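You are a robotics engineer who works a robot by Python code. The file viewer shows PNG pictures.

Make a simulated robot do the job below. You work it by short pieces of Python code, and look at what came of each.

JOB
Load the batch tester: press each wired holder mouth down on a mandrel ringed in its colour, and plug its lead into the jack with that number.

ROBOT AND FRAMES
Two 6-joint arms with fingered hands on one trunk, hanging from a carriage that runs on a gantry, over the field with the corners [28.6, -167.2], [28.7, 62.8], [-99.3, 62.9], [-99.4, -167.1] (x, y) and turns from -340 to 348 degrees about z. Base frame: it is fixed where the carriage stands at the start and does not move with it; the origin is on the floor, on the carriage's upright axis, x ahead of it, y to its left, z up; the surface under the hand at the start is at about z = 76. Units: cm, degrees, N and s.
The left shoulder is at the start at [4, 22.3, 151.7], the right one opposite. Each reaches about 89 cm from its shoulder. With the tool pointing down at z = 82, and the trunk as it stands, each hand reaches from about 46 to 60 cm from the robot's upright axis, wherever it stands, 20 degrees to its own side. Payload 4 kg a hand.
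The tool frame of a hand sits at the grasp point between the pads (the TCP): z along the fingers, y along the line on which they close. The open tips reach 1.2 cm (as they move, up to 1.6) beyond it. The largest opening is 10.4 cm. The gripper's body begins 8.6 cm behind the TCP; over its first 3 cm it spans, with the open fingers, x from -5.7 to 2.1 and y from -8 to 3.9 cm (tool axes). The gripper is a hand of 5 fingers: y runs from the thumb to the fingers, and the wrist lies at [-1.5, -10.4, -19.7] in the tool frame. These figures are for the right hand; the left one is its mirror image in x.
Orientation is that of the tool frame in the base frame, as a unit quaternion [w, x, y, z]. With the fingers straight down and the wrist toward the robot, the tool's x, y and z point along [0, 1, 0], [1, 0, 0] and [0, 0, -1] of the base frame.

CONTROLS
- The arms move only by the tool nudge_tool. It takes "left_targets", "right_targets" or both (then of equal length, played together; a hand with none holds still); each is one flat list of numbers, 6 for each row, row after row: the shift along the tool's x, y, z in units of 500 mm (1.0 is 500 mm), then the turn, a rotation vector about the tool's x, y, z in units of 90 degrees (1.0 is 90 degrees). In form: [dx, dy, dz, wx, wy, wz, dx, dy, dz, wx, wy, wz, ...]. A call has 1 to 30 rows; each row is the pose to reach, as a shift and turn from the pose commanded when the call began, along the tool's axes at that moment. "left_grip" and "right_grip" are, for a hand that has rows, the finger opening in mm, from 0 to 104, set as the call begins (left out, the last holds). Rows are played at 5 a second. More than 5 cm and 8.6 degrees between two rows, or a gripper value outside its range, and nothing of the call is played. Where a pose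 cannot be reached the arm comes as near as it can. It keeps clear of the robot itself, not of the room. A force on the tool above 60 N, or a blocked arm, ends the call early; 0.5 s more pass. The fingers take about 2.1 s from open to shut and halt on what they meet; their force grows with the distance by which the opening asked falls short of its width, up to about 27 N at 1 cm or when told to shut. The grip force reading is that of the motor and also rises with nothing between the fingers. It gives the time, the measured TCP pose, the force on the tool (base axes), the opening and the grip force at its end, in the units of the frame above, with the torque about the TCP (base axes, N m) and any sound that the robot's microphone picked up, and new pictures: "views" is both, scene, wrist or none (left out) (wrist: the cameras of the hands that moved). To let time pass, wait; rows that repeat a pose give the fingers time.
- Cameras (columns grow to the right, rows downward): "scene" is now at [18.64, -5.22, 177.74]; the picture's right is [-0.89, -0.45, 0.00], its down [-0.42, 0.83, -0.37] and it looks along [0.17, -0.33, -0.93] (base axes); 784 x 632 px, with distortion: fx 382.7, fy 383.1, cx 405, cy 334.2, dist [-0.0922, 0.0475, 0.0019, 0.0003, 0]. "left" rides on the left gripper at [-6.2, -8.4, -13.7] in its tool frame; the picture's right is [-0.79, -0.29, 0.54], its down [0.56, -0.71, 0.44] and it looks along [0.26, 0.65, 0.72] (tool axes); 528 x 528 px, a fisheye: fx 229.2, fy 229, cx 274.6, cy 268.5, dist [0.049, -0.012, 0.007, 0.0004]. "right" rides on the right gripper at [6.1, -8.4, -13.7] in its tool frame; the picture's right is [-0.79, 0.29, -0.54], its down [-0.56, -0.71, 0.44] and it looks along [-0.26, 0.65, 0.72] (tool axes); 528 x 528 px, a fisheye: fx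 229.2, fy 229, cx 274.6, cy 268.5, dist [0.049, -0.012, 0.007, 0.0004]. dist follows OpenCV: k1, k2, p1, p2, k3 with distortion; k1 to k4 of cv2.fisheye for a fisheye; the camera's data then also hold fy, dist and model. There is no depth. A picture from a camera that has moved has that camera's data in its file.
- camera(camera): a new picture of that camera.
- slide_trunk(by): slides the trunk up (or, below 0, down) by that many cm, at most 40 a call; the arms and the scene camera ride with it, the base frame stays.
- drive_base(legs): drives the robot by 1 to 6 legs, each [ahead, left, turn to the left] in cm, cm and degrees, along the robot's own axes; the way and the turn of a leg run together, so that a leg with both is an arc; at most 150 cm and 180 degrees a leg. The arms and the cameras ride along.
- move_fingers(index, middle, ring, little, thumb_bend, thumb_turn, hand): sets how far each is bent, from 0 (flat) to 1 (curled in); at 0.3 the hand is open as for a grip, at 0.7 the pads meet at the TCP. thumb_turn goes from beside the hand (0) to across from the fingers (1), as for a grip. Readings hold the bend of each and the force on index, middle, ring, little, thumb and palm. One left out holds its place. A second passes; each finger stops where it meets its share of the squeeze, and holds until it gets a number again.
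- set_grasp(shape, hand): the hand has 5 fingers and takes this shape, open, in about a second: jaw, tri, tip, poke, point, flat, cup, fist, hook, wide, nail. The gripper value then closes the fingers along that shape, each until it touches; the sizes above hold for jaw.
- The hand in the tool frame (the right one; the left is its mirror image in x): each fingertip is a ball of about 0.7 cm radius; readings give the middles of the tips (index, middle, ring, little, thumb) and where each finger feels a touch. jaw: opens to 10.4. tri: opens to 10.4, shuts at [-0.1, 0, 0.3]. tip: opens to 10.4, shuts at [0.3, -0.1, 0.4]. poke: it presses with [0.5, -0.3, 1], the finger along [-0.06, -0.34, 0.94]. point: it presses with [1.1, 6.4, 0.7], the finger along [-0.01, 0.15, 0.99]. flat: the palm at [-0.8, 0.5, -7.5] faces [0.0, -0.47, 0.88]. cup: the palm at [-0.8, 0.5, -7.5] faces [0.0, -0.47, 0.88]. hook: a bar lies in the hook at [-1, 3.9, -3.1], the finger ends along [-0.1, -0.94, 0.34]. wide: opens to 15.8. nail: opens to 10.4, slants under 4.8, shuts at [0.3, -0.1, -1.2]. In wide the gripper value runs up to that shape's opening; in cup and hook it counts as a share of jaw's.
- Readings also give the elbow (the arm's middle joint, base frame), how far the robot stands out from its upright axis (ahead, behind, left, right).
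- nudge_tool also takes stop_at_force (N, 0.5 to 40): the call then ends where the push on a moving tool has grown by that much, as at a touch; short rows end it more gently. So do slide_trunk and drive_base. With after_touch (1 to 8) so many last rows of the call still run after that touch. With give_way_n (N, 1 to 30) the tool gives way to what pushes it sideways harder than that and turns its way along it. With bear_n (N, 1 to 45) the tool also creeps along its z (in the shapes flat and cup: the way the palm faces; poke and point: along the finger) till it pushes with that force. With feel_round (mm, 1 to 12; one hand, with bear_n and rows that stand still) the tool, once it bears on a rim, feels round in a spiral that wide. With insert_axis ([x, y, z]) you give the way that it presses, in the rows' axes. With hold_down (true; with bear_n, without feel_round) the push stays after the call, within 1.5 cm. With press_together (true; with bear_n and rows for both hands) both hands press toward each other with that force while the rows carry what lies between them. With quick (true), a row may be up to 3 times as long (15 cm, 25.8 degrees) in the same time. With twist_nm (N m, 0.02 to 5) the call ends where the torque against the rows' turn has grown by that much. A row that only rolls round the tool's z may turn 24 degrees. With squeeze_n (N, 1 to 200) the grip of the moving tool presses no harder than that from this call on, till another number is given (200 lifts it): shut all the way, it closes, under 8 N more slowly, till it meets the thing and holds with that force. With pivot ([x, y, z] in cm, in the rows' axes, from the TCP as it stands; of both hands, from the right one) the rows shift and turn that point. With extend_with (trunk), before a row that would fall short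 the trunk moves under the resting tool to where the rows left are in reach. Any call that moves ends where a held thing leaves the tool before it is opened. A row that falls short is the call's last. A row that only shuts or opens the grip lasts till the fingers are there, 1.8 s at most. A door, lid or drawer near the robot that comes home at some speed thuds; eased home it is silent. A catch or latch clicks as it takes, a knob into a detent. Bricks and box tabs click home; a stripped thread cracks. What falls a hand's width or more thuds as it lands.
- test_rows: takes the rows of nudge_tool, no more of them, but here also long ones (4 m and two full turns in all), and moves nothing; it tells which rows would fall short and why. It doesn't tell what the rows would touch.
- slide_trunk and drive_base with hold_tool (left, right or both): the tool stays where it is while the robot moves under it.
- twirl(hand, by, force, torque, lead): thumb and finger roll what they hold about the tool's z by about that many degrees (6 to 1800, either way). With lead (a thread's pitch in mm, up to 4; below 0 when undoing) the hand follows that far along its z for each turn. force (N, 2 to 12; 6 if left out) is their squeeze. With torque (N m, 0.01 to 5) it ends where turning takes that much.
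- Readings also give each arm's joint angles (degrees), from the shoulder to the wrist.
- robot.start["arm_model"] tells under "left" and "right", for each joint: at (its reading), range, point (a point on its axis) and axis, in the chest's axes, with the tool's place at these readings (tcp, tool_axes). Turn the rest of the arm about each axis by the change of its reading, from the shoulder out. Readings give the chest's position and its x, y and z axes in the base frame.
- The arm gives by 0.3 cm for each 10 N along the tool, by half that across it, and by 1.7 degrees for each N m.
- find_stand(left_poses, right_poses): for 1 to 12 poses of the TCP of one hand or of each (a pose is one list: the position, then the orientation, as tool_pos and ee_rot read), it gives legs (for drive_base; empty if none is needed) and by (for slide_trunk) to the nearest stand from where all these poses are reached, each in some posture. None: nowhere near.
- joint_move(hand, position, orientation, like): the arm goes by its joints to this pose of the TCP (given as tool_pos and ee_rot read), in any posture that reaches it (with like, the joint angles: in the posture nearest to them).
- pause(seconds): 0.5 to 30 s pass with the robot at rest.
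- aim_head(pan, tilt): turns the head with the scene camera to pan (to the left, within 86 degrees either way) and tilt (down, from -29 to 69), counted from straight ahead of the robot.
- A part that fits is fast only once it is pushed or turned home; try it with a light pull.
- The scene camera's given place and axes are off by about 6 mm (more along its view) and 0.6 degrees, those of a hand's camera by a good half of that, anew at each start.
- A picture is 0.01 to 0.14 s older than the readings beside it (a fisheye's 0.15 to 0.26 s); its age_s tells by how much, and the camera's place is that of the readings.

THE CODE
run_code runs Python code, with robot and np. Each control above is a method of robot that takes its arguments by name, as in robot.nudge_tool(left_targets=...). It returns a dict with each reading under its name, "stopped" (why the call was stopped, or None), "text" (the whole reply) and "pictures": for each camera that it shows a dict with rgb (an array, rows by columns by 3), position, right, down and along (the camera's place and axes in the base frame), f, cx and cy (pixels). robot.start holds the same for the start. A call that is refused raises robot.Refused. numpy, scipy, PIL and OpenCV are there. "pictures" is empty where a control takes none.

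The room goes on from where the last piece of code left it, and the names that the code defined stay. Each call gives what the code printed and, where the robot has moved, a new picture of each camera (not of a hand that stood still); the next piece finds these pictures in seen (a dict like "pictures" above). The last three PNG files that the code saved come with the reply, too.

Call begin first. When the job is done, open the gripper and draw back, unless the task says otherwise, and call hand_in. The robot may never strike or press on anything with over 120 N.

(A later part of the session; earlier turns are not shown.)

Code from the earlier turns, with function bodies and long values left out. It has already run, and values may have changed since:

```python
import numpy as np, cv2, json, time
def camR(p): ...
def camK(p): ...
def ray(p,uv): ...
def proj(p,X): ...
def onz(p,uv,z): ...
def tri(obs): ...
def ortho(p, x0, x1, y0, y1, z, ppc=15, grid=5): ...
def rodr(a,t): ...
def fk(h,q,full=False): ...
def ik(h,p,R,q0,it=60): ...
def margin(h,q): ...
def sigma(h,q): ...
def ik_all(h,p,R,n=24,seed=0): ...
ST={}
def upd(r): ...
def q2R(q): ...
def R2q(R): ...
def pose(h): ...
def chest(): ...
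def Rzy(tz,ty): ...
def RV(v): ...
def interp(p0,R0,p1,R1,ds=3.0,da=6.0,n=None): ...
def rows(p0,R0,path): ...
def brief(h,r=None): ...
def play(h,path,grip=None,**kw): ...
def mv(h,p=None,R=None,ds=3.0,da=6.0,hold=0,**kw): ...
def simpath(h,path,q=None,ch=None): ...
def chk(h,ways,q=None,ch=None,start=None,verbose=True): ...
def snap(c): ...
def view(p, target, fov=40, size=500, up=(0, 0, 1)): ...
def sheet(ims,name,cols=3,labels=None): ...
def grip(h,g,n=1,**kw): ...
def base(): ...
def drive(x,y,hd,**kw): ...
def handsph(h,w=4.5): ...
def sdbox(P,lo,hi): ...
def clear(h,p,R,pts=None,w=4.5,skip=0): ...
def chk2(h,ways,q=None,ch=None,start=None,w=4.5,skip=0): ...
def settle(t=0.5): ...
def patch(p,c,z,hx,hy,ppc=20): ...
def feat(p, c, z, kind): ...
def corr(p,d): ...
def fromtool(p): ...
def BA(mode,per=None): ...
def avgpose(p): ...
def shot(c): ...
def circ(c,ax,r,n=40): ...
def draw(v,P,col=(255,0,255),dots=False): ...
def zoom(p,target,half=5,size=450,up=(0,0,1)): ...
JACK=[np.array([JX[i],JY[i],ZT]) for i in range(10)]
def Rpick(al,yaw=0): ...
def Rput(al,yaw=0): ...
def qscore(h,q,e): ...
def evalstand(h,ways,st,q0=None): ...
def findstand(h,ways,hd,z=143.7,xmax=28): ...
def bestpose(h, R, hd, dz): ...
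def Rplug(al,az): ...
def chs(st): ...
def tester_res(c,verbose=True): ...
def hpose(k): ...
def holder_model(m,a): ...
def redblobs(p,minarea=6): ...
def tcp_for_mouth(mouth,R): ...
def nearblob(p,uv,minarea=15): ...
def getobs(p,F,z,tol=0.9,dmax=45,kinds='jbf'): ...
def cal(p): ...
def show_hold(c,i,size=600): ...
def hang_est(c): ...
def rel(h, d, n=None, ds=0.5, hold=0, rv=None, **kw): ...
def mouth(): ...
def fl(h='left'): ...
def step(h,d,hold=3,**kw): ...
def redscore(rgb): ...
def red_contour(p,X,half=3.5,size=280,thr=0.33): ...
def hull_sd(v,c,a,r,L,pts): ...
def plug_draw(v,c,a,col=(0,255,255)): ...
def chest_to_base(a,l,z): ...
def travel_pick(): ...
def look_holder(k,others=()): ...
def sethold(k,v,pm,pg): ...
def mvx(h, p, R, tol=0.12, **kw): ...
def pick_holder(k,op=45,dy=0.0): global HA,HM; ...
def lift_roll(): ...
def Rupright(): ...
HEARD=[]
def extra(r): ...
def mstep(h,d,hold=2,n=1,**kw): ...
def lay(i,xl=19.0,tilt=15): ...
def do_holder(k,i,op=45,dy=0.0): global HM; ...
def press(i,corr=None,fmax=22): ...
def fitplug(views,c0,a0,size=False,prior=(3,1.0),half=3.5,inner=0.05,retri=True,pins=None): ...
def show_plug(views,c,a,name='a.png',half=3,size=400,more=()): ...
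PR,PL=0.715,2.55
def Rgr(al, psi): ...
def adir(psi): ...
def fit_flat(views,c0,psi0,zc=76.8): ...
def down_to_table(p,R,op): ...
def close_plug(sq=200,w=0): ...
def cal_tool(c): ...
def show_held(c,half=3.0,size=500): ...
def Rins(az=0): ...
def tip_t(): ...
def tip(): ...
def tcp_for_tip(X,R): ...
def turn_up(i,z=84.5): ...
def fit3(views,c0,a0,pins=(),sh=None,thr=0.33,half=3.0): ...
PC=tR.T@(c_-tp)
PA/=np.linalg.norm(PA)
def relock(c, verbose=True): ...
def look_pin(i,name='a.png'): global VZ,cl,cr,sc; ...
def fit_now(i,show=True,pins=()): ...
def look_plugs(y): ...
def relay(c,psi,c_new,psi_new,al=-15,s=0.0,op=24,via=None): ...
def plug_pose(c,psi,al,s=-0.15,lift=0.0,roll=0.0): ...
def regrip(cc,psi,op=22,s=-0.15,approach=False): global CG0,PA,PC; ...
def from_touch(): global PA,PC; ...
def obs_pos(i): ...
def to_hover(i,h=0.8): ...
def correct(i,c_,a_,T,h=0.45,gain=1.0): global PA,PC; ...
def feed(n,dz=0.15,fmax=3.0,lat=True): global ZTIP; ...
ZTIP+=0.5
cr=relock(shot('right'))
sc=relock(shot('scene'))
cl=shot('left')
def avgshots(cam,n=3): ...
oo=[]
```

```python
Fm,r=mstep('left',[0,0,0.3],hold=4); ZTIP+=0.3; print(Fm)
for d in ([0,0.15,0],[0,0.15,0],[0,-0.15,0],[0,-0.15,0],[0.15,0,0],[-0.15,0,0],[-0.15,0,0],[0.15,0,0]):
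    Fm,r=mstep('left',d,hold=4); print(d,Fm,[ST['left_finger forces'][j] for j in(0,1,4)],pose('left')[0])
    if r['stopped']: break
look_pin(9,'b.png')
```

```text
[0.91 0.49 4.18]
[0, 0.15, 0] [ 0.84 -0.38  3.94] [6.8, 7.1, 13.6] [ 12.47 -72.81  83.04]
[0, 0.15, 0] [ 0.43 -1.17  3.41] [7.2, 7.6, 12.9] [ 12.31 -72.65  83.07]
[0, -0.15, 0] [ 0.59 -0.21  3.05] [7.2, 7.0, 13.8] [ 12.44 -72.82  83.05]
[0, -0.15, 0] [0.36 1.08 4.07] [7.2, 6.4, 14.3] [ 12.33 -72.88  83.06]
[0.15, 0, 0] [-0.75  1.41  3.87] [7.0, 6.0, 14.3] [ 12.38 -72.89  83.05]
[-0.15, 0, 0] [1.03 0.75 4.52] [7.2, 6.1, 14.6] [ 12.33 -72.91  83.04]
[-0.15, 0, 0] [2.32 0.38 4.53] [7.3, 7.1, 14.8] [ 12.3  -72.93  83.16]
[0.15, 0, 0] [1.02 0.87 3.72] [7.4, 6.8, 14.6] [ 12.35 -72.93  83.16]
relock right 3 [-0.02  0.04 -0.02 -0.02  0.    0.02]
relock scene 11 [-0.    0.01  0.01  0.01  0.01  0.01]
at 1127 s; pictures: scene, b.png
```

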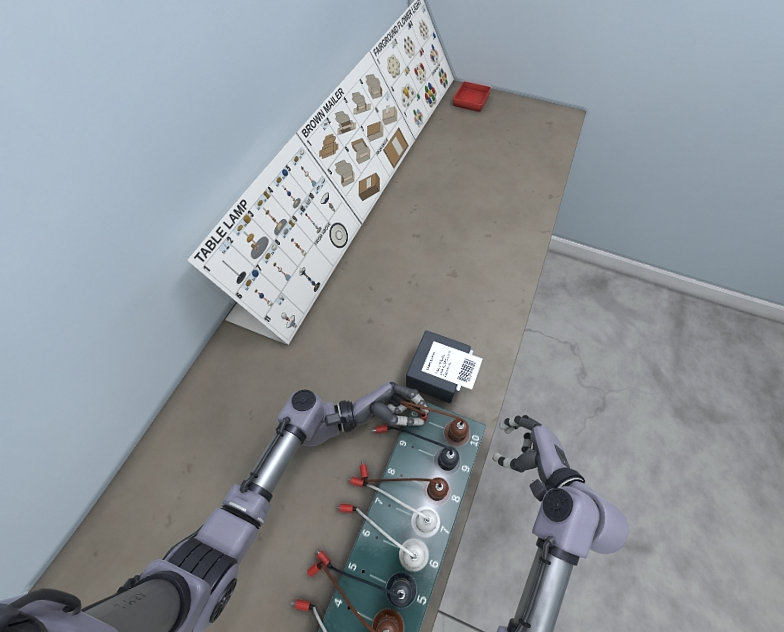

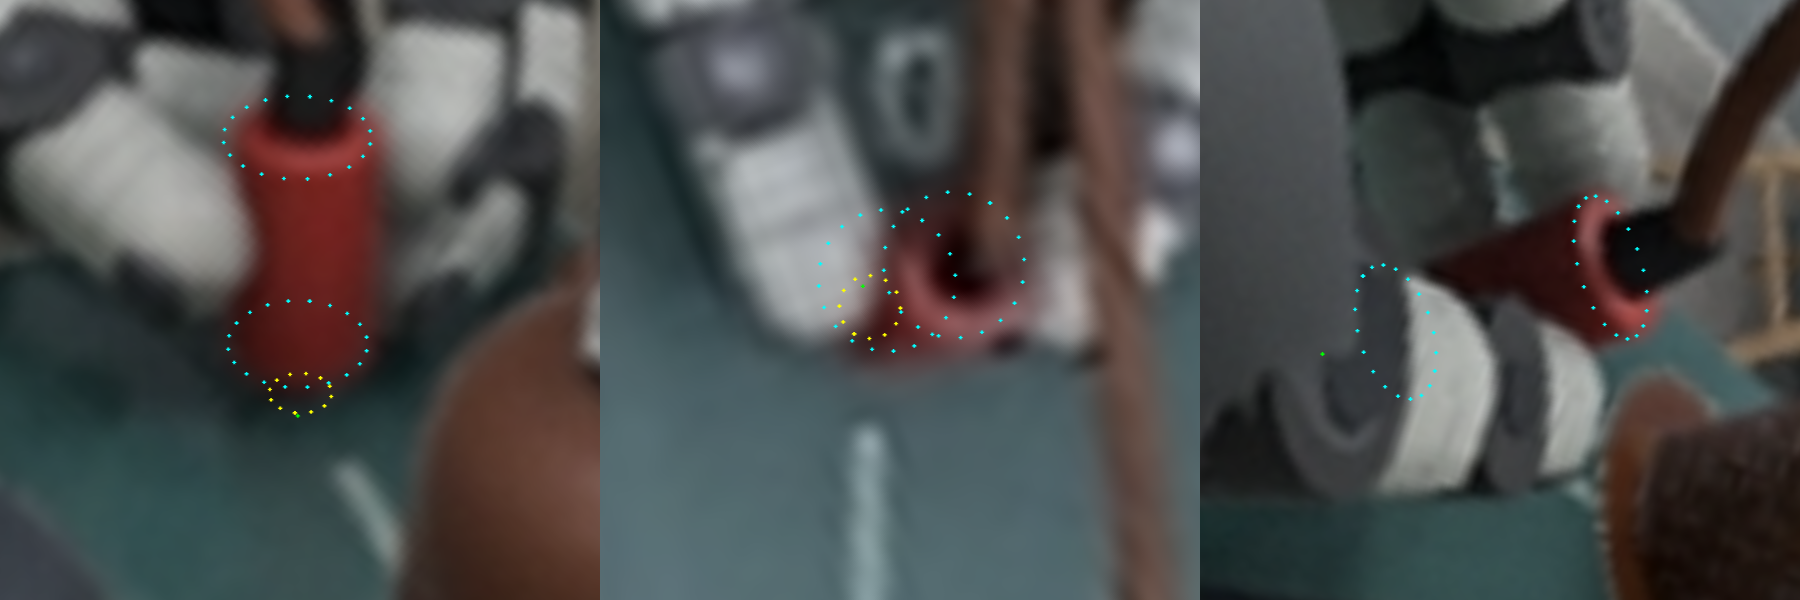

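```python
print(ST['left_torque'],ST['left_force'],ST['left_finger forces'])
for d in ([0.08,0.06,0.12],[0,0,0.08],[0.2,0,0],[0.1,0,0],[-0.3,0,0],[-0.25,0,0],[0.25,0,0],[0,0.3,0],[0,-0.3,0],[0,-0.3,0],[0,0.3,0]):
    Fm,r=mstep('left',d,hold=5); ZTIP+=d[2]; print(d,Fm,ST['left_torque'],[ST['left_finger forces'][j] for j in(0,1,4)])
    if r['stopped']: break
```

```text
[0.05, -0.01, 0.01] [1.1, 0.1, 3.5] [7.4, 6.8, 0.0, 0.1, 14.6, 0.0]
[0.08, 0.06, 0.12] [-0.31 -0.34  1.09] [-0.01, 0.03, -0.01] [7.0, 6.0, 13.1]
[0, 0, 0.08] [-0.47 -0.78 -3.23] [0.01, -0.02, 0.01] [6.6, 7.4, 13.2]
[0.2, 0, 0] [-2.15 -1.14 -2.3 ] [-0.02, 0.03, 0.01] [6.7, 7.2, 12.6]
[0.1, 0, 0] [-3.79 -1.22 -2.8 ] [-0.02, 0.02, -0.01] [6.8, 6.5, 12.4]
[-0.3, 0, 0] [-1.61 -1.36 -4.48] [-0.02, -0.03, 0.01] [7.2, 6.9, 12.7]
[-0.25, 0, 0] [ 1.27 -1.38 -1.99] [0.02, -0.04, 0.01] [7.0, 8.3, 13.4]
[0.25, 0, 0] [-0.5  -1.63 -1.13] [-0.02, 0.01, 0.0] [7.1, 7.2, 13.2]
[0, 0.3, 0] [-0.79 -3.71 -0.79] [-0.08, -0.02, 0.04] [7.3, 8.3, 12.2]
[0, -0.3, 0] [-0.79 -1.34 -0.75] [0.0, 0.03, -0.04] [7.4, 6.5, 13.2]
[0, -0.3, 0] [-0.94  1.36 -0.73] [0.0, 0.01, 0.01] [6.7, 5.5, 13.9]
[0, 0.3, 0] [ 0.21 -1.18  0.21] [-0.07, -0.02, 0.0] [6.8, 7.6, 12.9]
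at 1141 s; pictures: scene
```

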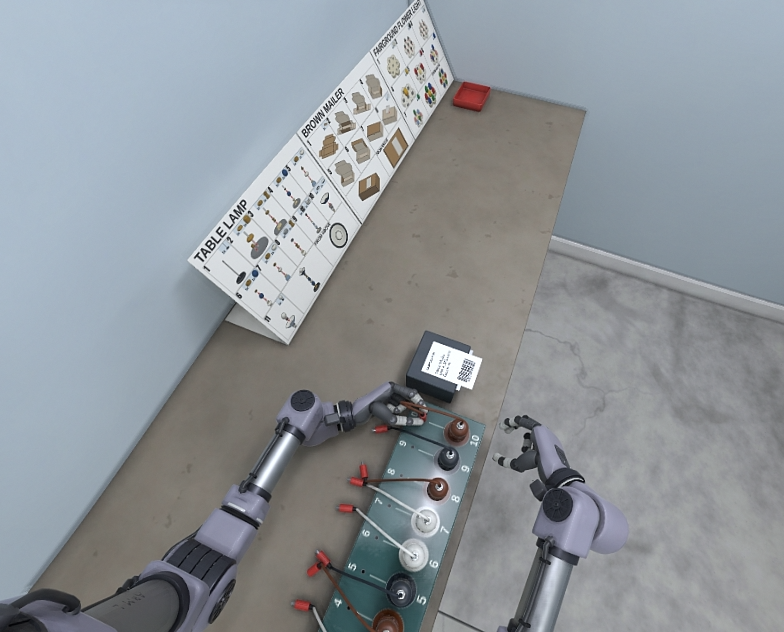

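```python
Fm,r=mstep('left',[0,-0.12,0],hold=3); print(Fm)
r=grip('left',0,5,squeeze_n=24); print(ST['left_finger forces'],r.get('left_mean force'),r.get('left_touch'))
def feed(n,dz=0.15,fmax=3.0,lat=True,Fm=np.zeros(3)):
    global ZTIP
    n0=len(HEARD)
    for k in range(n):
        l=np.clip(Fm[:2]*0.06,-0.1,0.1)*(np.abs(Fm[:2])>0.5) if lat else np.zeros(2)
        Fm,r=mstep('left',[l[0],l[1],-dz],hold=4); ZTIP-=dz; Tt=r.get('left_touch')
        print('cmd %.2f'%ZTIP,'tcp z %.2f'%pose('left')[0][2],'F',Fm,'T',ST['left_torque'],'ff',[ST['left_finger forces'][j] for j in(0,1,2,3,4)],'tz',[None if (Tt is None or Tt[j] is None) else Tt[j][2] for j in(0,1,4)])
        if r['stopped'] or Fm[2]>fmax or len(HEARD)>n0: break
    return Fm,r
Fm,r=feed(10,0.14,14.5,Fm=np.array(r['left_mean force']))
look_pin(9,'b.png')
```

```text
[-0.06 -1.06  0.24]
[11.3, 10.4, 0.0, 0.0, 21.6, 0.1] [0.01, -0.36, 0.46] [[-0.59, 0.63, 0.42], [0.99, 0.44, 0.48], None, None, [0.13, -0.91, 0.24]]
cmd -0.57 tcp z 83.23 F [ 0.98 -0.16  2.89] T [0.0, 0.0, -0.01] ff [11.4, 11.0, 0.0, 0.0, 22.4] tz [0.35, 0.46, 0.33]
cmd -0.71 tcp z 83.20 F [0.82 0.42 5.3 ] T [0.04, -0.02, -0.04] ff [11.5, 10.3, 0.1, 0.0, 22.4] tz [0.3, 0.52, 0.29]
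cmd -0.85 tcp z 82.99 F [ 0.45 -0.02  7.99] T [0.0, 0.0, 0.0] ff [12.6, 9.2, 0.1, 0.0, 23.0] tz [0.44, 0.5, 0.24]
cmd -0.99 tcp z 83.06 F [ 0.4   0.79 10.22] T [0.05, 0.02, -0.03] ff [13.4, 9.4, 0.0, 0.0, 25.7] tz [0.3, 0.54, 0.35]
cmd -1.13 tcp z 83.03 F [ 0.21  1.54 13.68] T [0.04, 0.04, -0.02] ff [13.5, 9.0, 0.1, 0.0, 26.1] tz [0.32, 0.51, 0.31]
cmd -1.27 tcp z 83.01 F [ 0.98  1.65 16.14] T [0.04, 0.09, -0.01] ff [13.4, 9.3, 0.0, 0.1, 26.4] tz [0.34, 0.48, 0.4]
relock right 3 [-0.08  0.04 -0.06 -0.02 -0.01  0.02]
relock scene 11 [-0.01  0.01  0.02  0.01  0.02  0.03]
at 1150 s; pictures: scene, b.png
```

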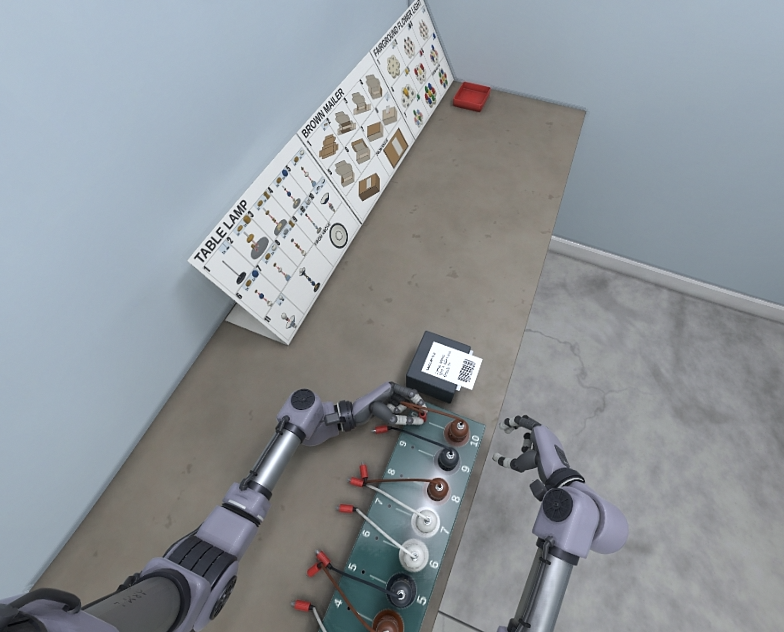

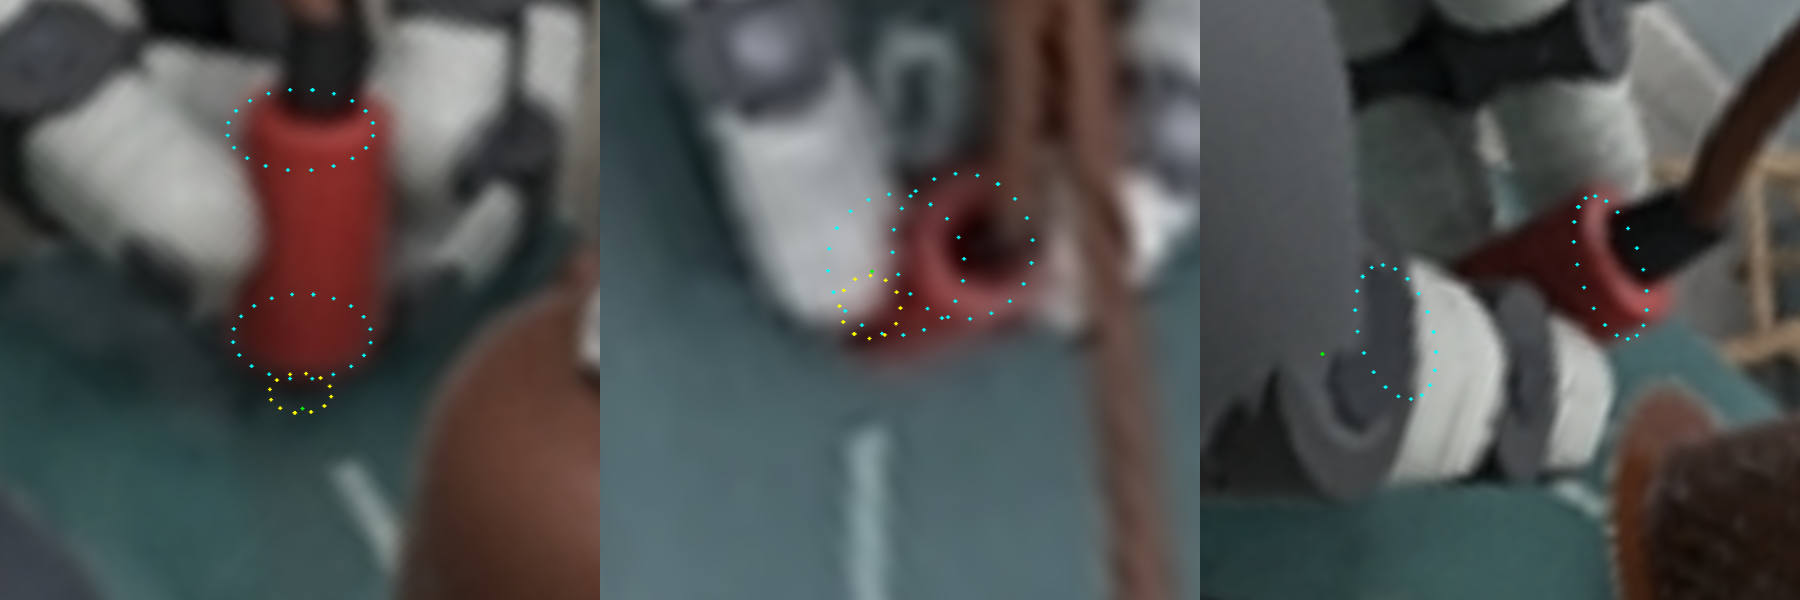

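```python
import inspect
print(brief('left'))
print(ST.keys())
print(PC,PA,ZTIP)
```

```text
left t 1149.8 stop None p [ 12.51 -72.93  83.01] tz [-0.99  0.   -0.11] ty [-0.   -1.   -0.01] F [0.9, 1.6, 16.1] T [0.04, 0.09, -0.01] w 0.7 gf 24.1 ff [13.4, 9.3, 0.0, 0.1, 26.4, 0.1] q [-2.5, 7.5, 0.0, 79.3, 100.4, -54.2, -15.6]
None
dict_keys(['stopped', 'time_s', 'left_tool_pos', 'left_ee_rot', 'left_force', 'left_torque', 'left_gripper_width', 'left_grasp_force', 'left_shape', 'left_bend', 'left_finger forces', 'left_fingertips', 'left_joint angles', 'left_elbow', 'right_tool_pos', 'right_ee_rot', 'right_force', 'right_torque', 'right_gripper_width', 'right_grasp_force', 'right_shape', 'right_bend', 'right_finger forces', 'right_fingertips', 'right_joint angles', 'right_elbow', 'trunk travel left (down, up)', 'robot x, y, heading', 'stands out', 'chest position', 'chest axes', 'head pan, tilt', "right joints allow a turn about the tool's z of", 'taken', 'right hand out of reach, approached as far as the arm can', "left joints allow a turn about the tool's z of", 'left_mean force', 'right_mean force', 'stopped in row 9 (left hand)', 'left_touch', 'heard', 'stopped in row 4 (left hand)'])
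[ 0.32 -0.14  0.4 ] [0.99 0.01 0.12] -1.269546452658239
at 1150 s; pictures: none, as the robot has not moved
```

```python
for k in range(8):
    Fm,r=mstep('left',[0,0,0.12],hold=3); ZTIP+=0.12
    print(ZTIP,pose('left')[0],Fm,ST['left_torque'],r.get('left_touch'))
    if Fm[2]<2: break
look_pin(9)
c_,a_,T=fit_now(9,show=False)
print(HEARD[-3:])
```

```text
-1.1495464526582388 [ 12.53 -72.93  82.96] [ 0.69  1.76 14.84] [0.07, 0.09, -0.01] [[-0.65, 0.61, 0.27], [0.91, 0.41, 0.43], None, None, [-0.06, -0.95, 0.46]]
-1.0295464526582387 [ 12.54 -73.03  83.  ] [ 0.56  0.97 11.25] [0.05, 0.05, -0.03] [[-0.54, 0.6, 0.33], [0.93, 0.49, 0.49], None, None, [0.02, -0.79, 0.42]]
-0.9095464526582387 [ 12.52 -73.02  83.03] [1.16 1.54 8.78] [0.08, 0.04, -0.03] [[-0.73, 0.59, 0.29], [0.95, 0.49, 0.41], None, None, [0.11, -0.86, 0.42]]
-0.7895464526582388 [ 12.51 -73.    83.05] [0.74 0.71 6.6 ] [0.07, 0.05, -0.01] [[-0.64, 0.61, 0.32], [1.02, 0.54, 0.44], None, None, [0.1, -0.87, 0.28]]
-0.6695464526582388 [ 12.39 -72.91  83.05] [0.25 1.17 3.69] [0.02, 0.02, -0.02] [[-0.58, 0.66, 0.3], [1.03, 0.54, 0.5], None, None, [0.15, -0.87, 0.45]]
-0.5495464526582388 [ 12.4  -72.89  83.07] [-0.1   0.99  1.44] [0.04, 0.01, -0.01] [[-0.64, 0.61, 0.31], [1.01, 0.58, 0.51], None, None, [0.11, -0.88, 0.36]]
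relock right 3 [-0.11  0.03 -0.05 -0.02 -0.01  0.02]
relock scene 11 [-0.    0.    0.01  0.01  0.01  0.01]
centre [ 12.06 -72.77  82.72] axis [-0.03 -0.02 -1.  ] tip-jack [ 0.26 -0.14 -0.52] sd [0.05 0.04 0.06 0.03 0.02] shifts [ 0.   -0.   -0.    0.01  0.    0.01] in tool [ 0.32 -0.09  0.45] [0.99 0.03 0.15]
[(735.9, 'snap'), (807.1, 'snap'), (901.4, 'snap')]
at 1155 s; pictures: scene, a.png
```

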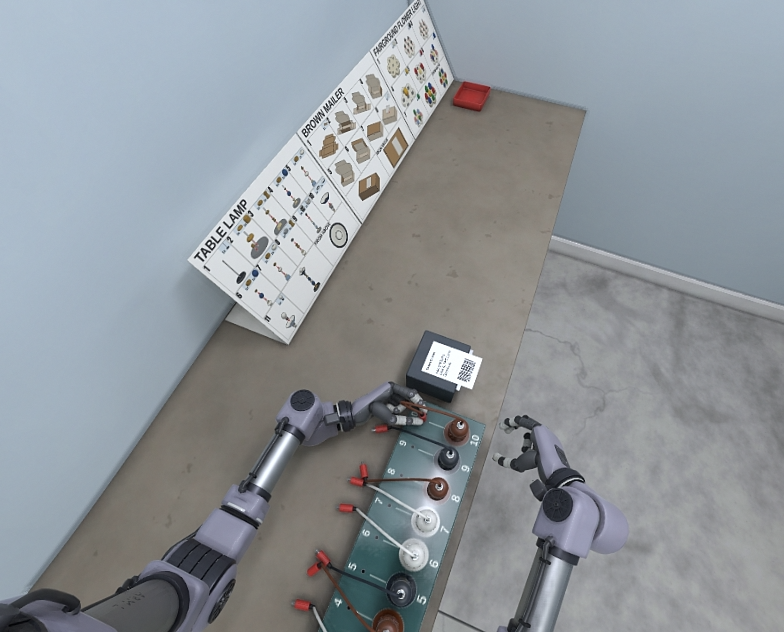

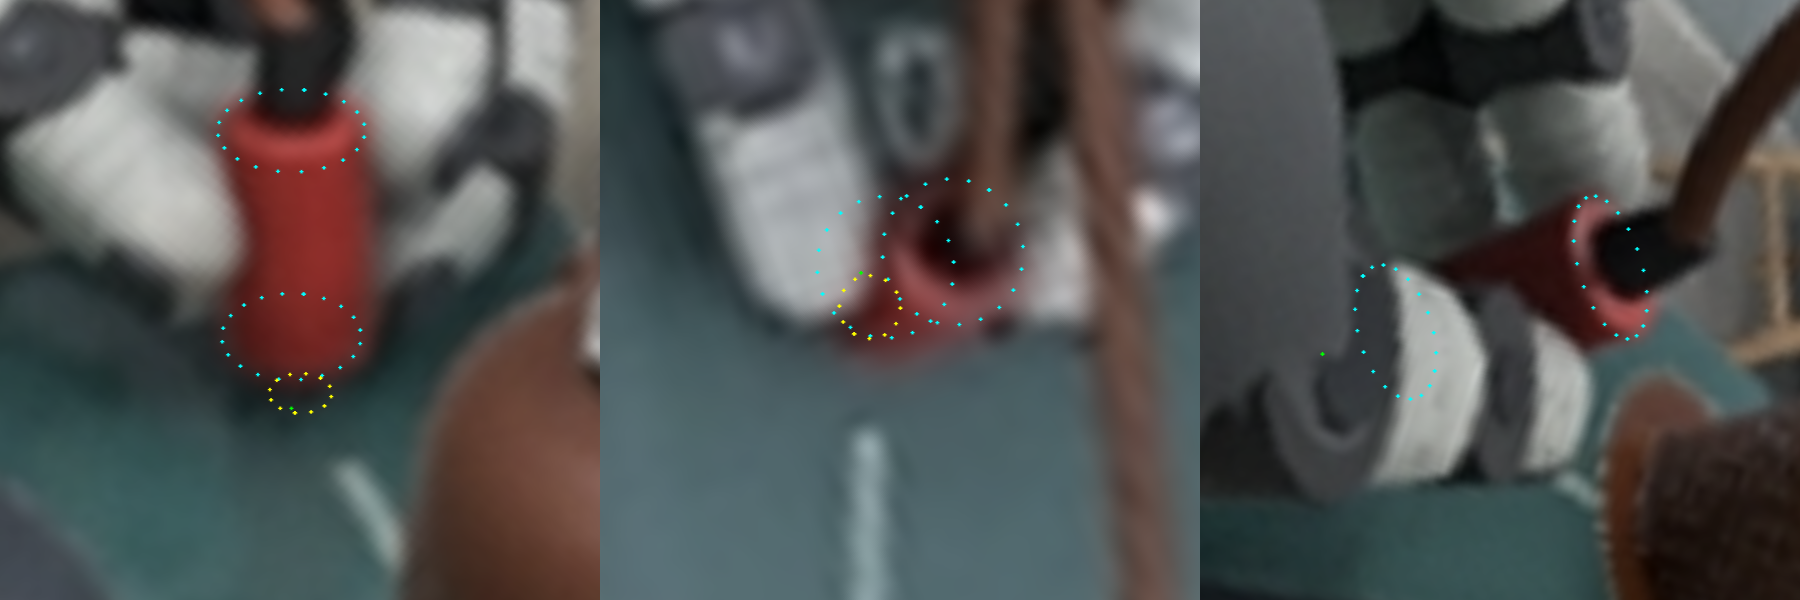

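```python
Fm,r=mstep('left',[0,0.08,0.04],hold=3); print(Fm)
r=grip('left',13,5); print(ST['left_gripper_width'],ST['left_finger forces'],r.get('left_mean force'))
r=grip('left',18,5); print(ST['left_gripper_width'],ST['left_finger forces'],r.get('left_mean force'),r.get('left_touch'))
look_pin(9)
```

```text
[-0.02 -0.71  0.98]
1.46 [0.0, 0.1, 0.1, 0.1, 0.4, 0.1] [0.41, -0.18, 0.26]
1.73 [0.0, 0.0, 0.0, 0.0, 0.0, 0.1] [-0.26, 0.01, 0.0] None
relock right 3 [-0.11  0.03 -0.05 -0.02 -0.01  0.02]
relock scene 11 [-0.    0.    0.    0.01  0.01  0.02]
at 1159 s; pictures: scene, left, a.png
```

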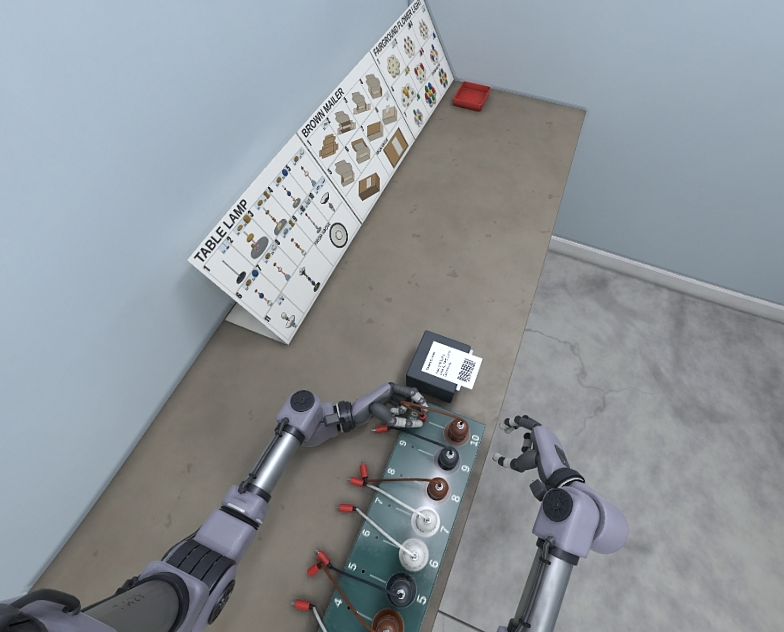

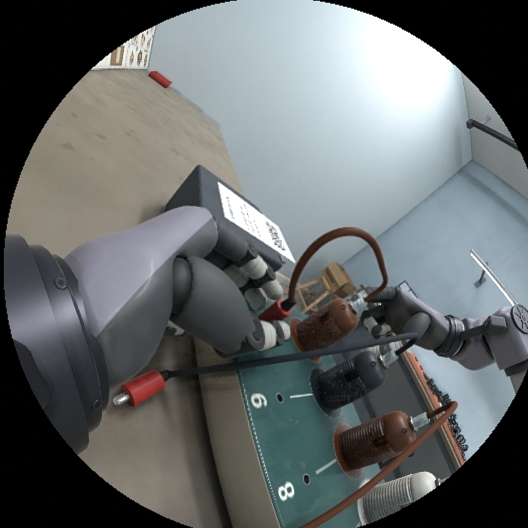

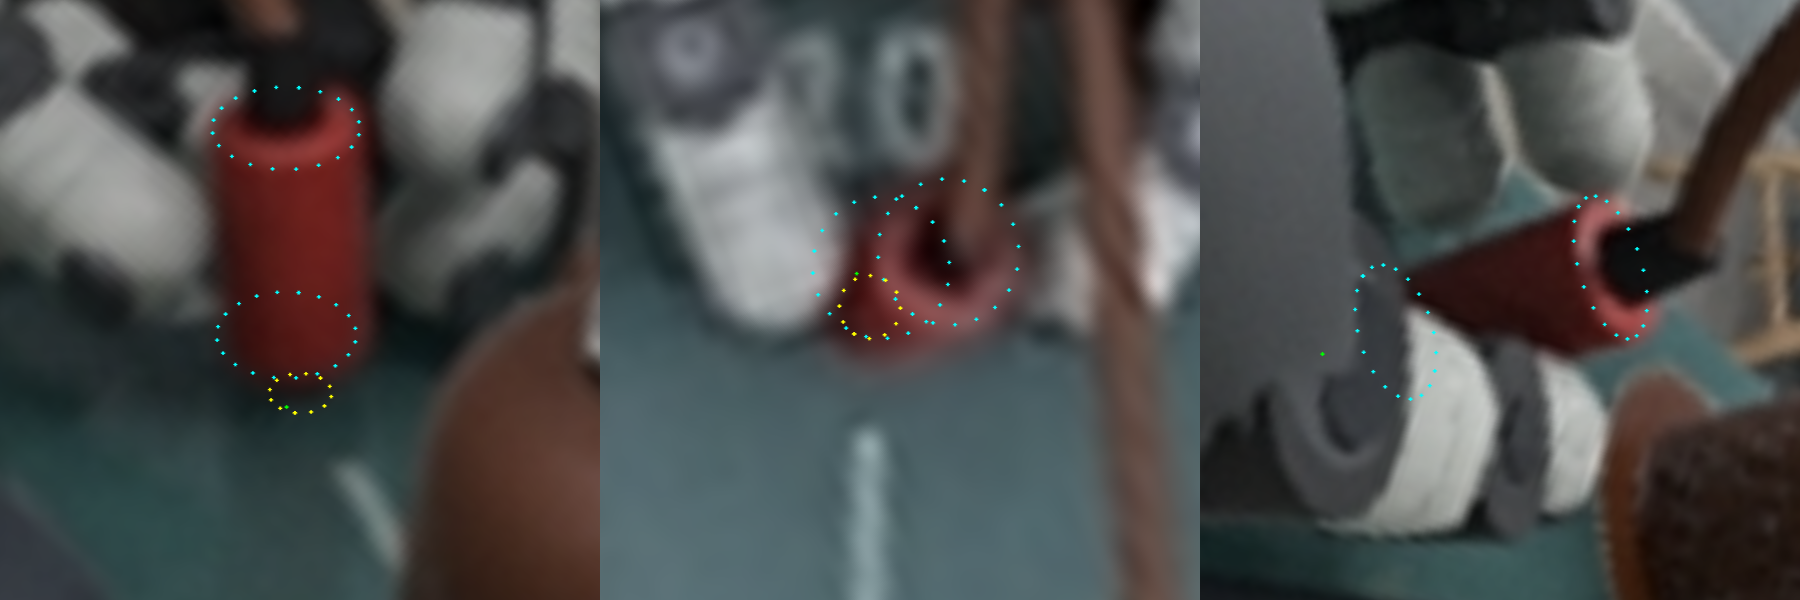

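```python
P_IN,R_IN=pose('left')
r=grip('left',40,5)
r=rel('left',[3.5,0,0.4],ds=0.4,hold=1,stop_at_force=3); settle()
cr=relock(shot('right')); sc=relock(shot('scene')); cl=relock(shot('left'))
oo=[]
for c in (cr,sc,cl):
    v=zoom(c,JACK[9]+[0,0,1.2],2.6,600)
    for zz,col in((0,(0,255,0)),(PL,(0,255,255))): draw(v,circ(JACK[9]+[0,0,zz],[0,0,1],PR,24),col,True)
    oo.append(v)
oo.append(zoom(cl,[19.7,-68.6,76.8],3,600))
sheet(oo,'a.png',2)
```

```text
relock right 3 [-0.1   0.03 -0.05 -0.02 -0.01  0.02]
relock scene 11 [-0.    0.    0.01  0.02  0.01  0.01]
relock left 4 [-0.01 -0.06 -0.01  0.01 -0.01  0.  ]
at 1164 s; pictures: scene, left, a.png
```

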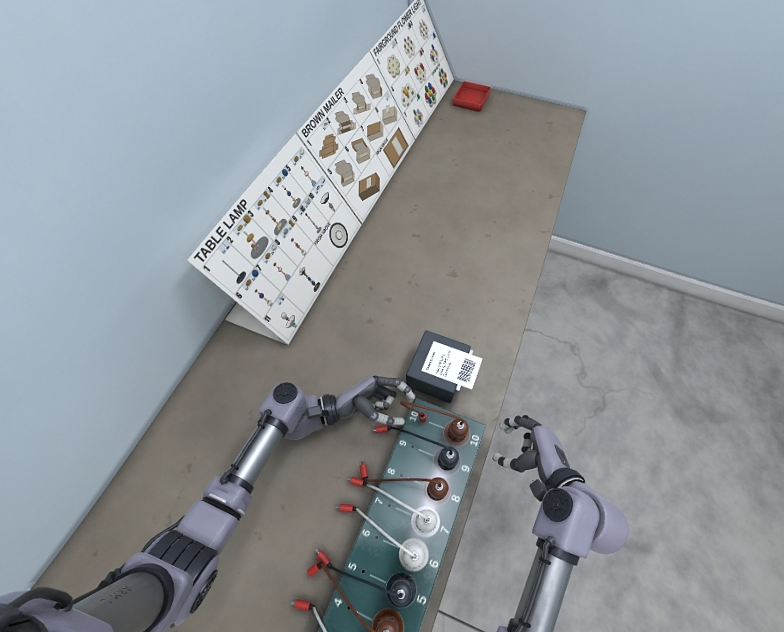

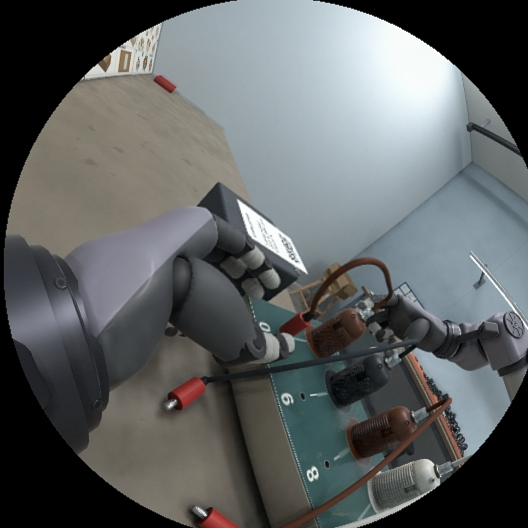

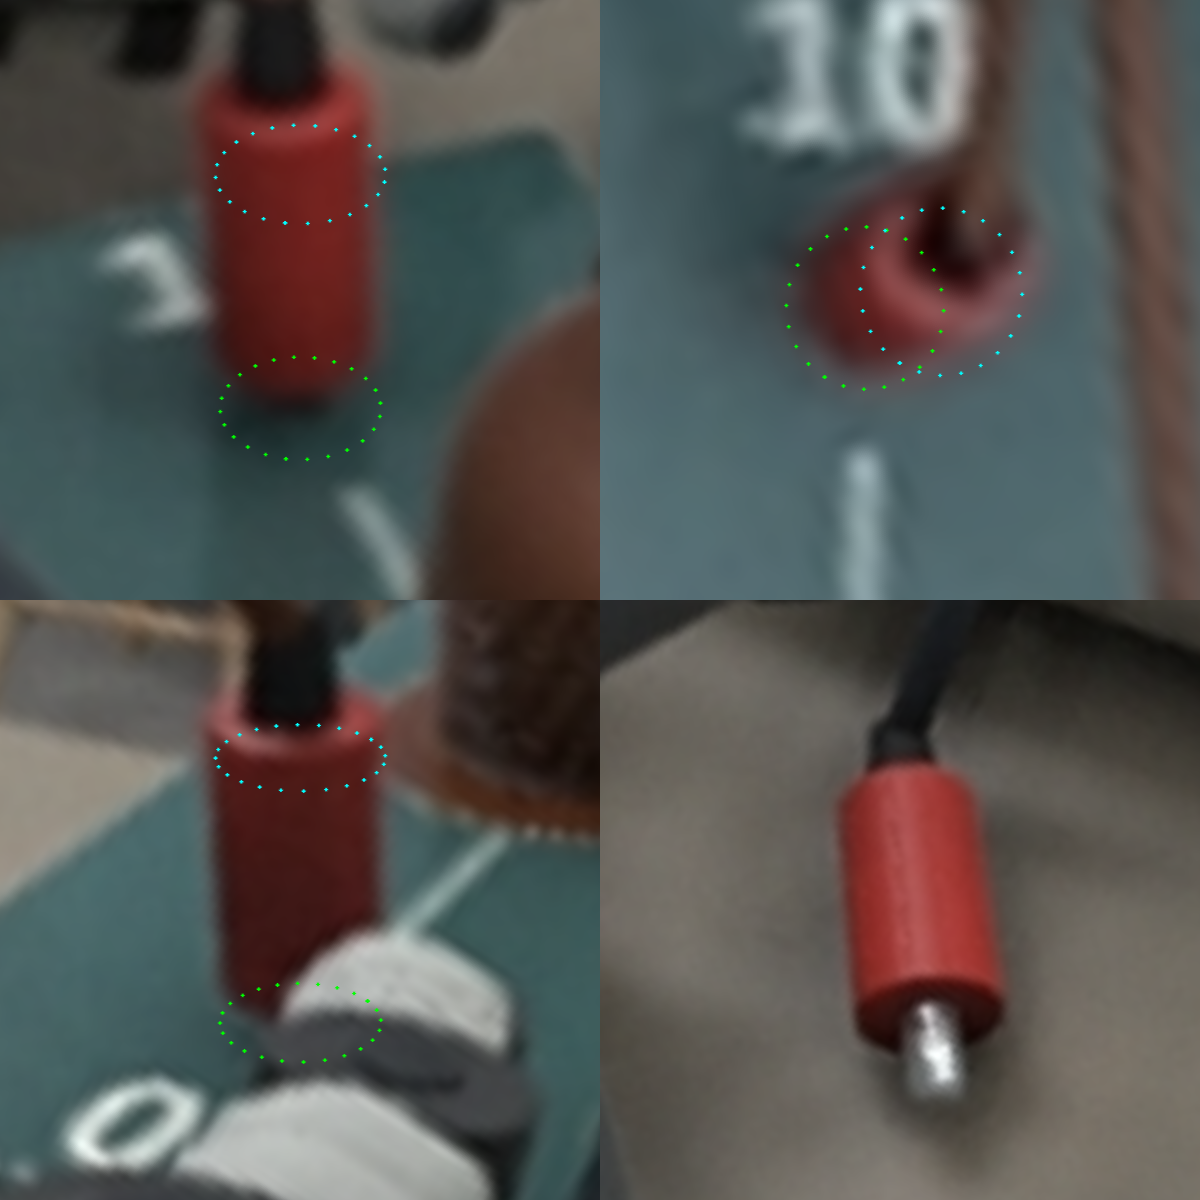

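```python
r=grip('left',24,3)
tgt=P_IN+[0.0,0.05,0.30]
r=mv('left',tgt+[1.0,0,0],R_IN,ds=0.4,hold=0,stop_at_force=3)
r=mv('left',tgt,R_IN,ds=0.3,hold=2,stop_at_force=2); settle()
print(pose('left')[0],r['stopped'])
close_plug(14)
Fm,r=mstep('left',[0,0,0],hold=4); print(Fm,pose('left')[0])
look_pin(9)
```

```text
[ 12.4  -72.69  83.22] None
closed w 0.96 touch [[-0.76, 0.91, 0.33], [0.99, 0.85, 0.51], None, None, [-0.02, -0.6, 0.3]] ff [6.2, 6.8, 0.0, 0.0, 13.6, 0.0] F [0.03, 0.18, 0.14] tips [[-0.72, 1.36, 0.33], [1.02, 1.22, 0.42], [-0.02, -1.12, 0.31]]
[0.24 0.33 0.24] [ 12.41 -72.69  83.23]
relock right 3 [-0.1   0.03 -0.06 -0.02 -0.01  0.02]
relock scene 11 [-0.    0.    0.01  0.01  0.01  0.02]
at 1172 s; pictures: scene, left, a.png
```

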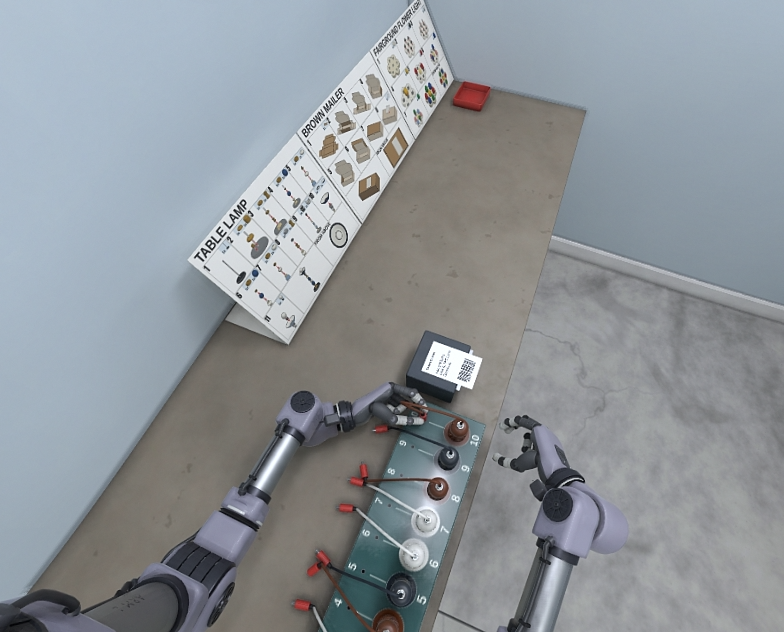

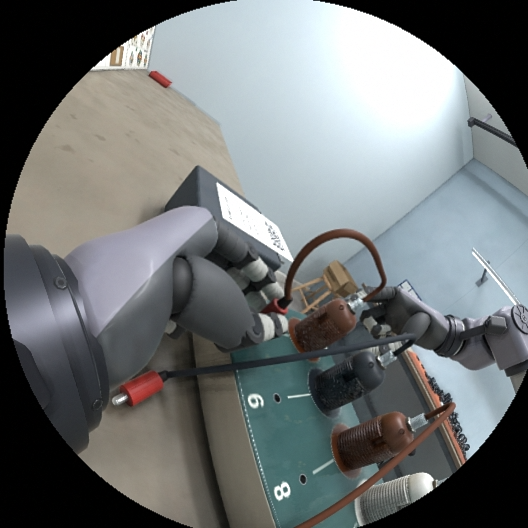

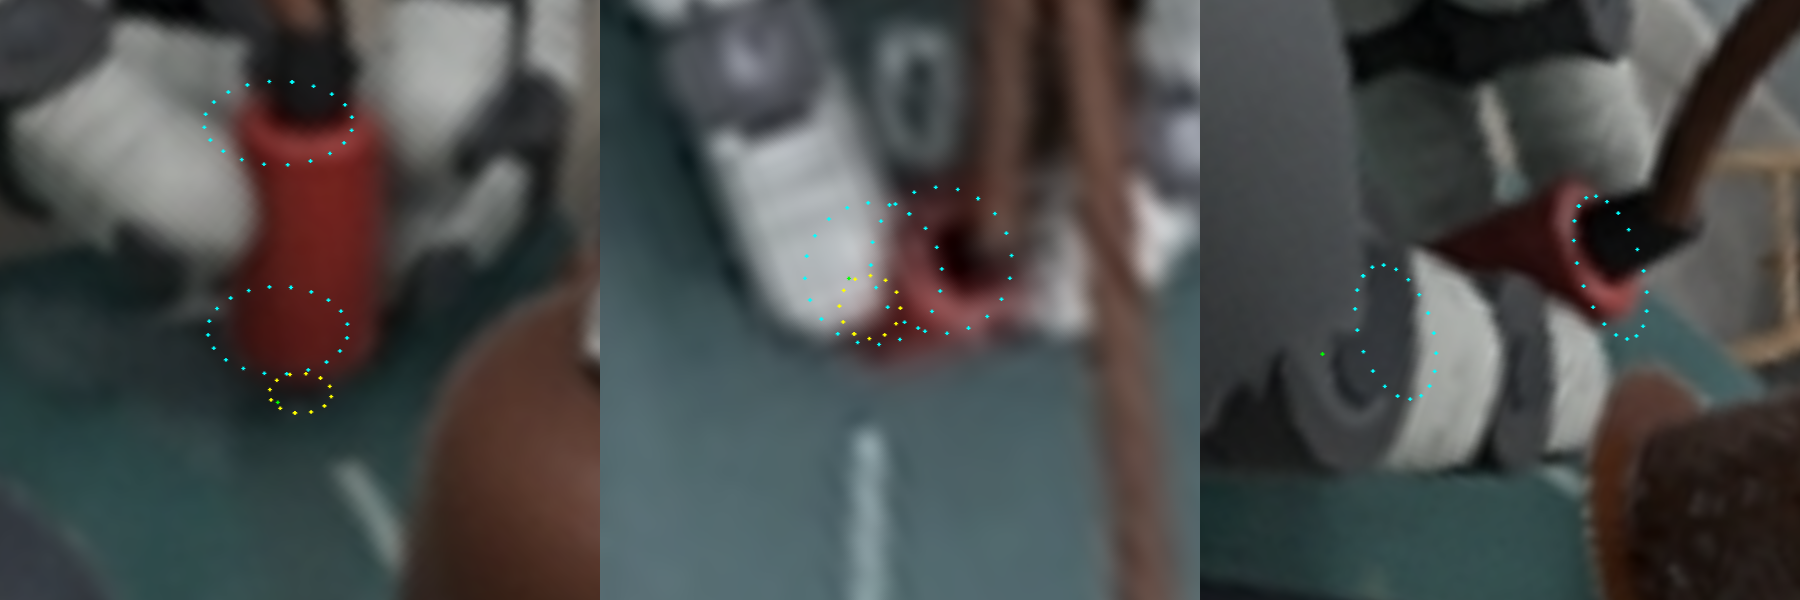

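```python
CR0=cr
def edge(i,keep=None):
    c=dict(CR0); c['rgb']=shot('right')['rgb']
    v=zoom(c,JACK[i]+[0,0,1.2],3,600); a=np.array(v['rgb'] if isinstance(v,dict) else v).astype(float)
    red=(a[...,0]-a[...,1])/(a[...,0]+a[...,1]+10)
    m=red>0.22; m[:, :190]=0; m[:,400:]=0; m[470:]=0
    prof=red[:,280:320].mean(1); rows=np.where(prof[200:470]>0.15)[0]+200
    b=rows.max() if len(rows) else -1
    def cen(y0,y1):
        xs=np.where(m[y0:y1].mean(0)>0.5)[0]; return (xs.min(),xs.max()) if len(xs) else None
    if keep is not None: keep.append(v)
    return b,cen(140,160),cen(b-60,b-45)
K=[]
print(edge(9,K))
def wig(rad=0.12,n=8,turns=1,dz=0.0,**kw):
    p0,R0=pose('left'); path=[]
    N=n*turns
    for k in range(N):
        a=2*np.pi*k/n; path.append((p0+[rad*np.cos(a),rad*np.sin(a),-dz*(k+1)/N],R0))
    path+= [(p0+[0,0,-dz],R0)]*4
    return play('left',path,**kw)
Fm=np.zeros(3)
for k in range(3):
    l=np.clip(Fm[:2]*0.06,-0.1,0.1)*(np.abs(Fm[:2])>0.5)
    Fm,r=mstep('left',[l[0],l[1],-0.1],hold=4); print(pose('left')[0],Fm,edge(9,K))
sheet(K,'a.png',4)
```

```text
(np.int64(387), (np.int64(242), np.int64(383)), (np.int64(234), np.int64(375)))
[ 12.4  -72.71  83.2 ] [0.05 0.76 2.61] (np.int64(386), (np.int64(243), np.int64(382)), (np.int64(233), np.int64(378)))
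[ 12.32 -72.77  83.34] [-0.33  0.54  4.52] (np.int64(387), (np.int64(250), np.int64(390)), (np.int64(235), np.int64(381)))
[ 12.33 -72.78  83.33] [1.12 0.04 5.22] (np.int64(391), (np.int64(249), np.int64(390)), (np.int64(235), np.int64(381)))
at 1175 s; pictures: scene
```

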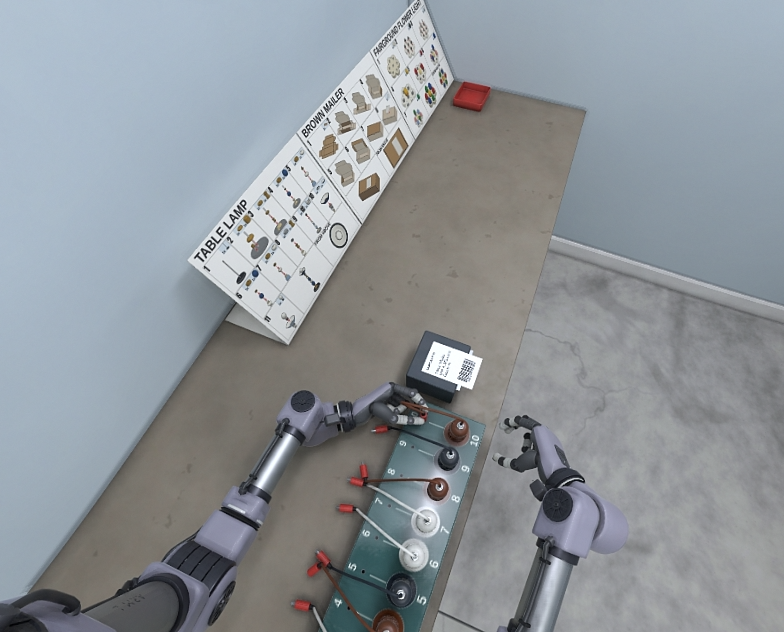

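```python
K=[]
Fm,r=mstep('left',[0,0.2,0],hold=4); print(pose('left')[0],Fm,edge(9,K))
for k in range(5):
    r=wig(0.15,8,1,dz=0.1); Fm=np.array(r['left_mean force']); print(pose('left')[0],Fm,ST['left_torque'],ST['left_finger forces'],edge(9,K))
    if Fm[2]>13: break
sheet(K,'b.png',3)
```

```text
[ 12.48 -72.86  83.21] [ 1.03 -1.71  4.73] (np.int64(391), (np.int64(233), np.int64(374)), (np.int64(227), np.int64(374)))
[ 12.53 -72.79  83.11] [ 1.24 -1.61  7.47] [-0.04, 0.01, -0.02] [6.8, 7.9, 0.0, 0.0, 13.4, 0.1] (np.int64(395), (np.int64(226), np.int64(368)), (np.int64(223), np.int64(369)))
[ 12.55 -72.77  83.06] [ 0.35 -2.3   7.25] [-0.05, 0.0, -0.03] [6.9, 8.0, 0.1, 0.0, 12.7, 0.1] (np.int64(398), (np.int64(220), np.int64(364)), (np.int64(222), np.int64(366)))
[ 12.4  -72.82  83.12] [ 0.29 -0.49 10.45] [-0.06, 0.03, 0.01] [6.7, 7.0, 0.1, 0.0, 13.4, 0.0] (np.int64(397), (np.int64(225), np.int64(368)), (np.int64(224), np.int64(367)))
[ 12.39 -72.83  83.09] [ 0.25 -1.52 10.13] [-0.02, 0.01, -0.01] [6.9, 7.6, 0.0, 0.0, 13.3, 0.0] (np.int64(402), (np.int64(221), np.int64(364)), (np.int64(223), np.int64(364)))
[ 12.39 -72.64  82.91] [ 0.27 -2.29  7.29] [-0.06, -0.02, 0.0] [6.5, 8.8, 0.0, 0.0, 12.7, 0.1] (np.int64(417), (np.int64(223), np.int64(342)), (np.int64(221), np.int64(365)))
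at 1189 s; pictures: scene, left, b.png
```

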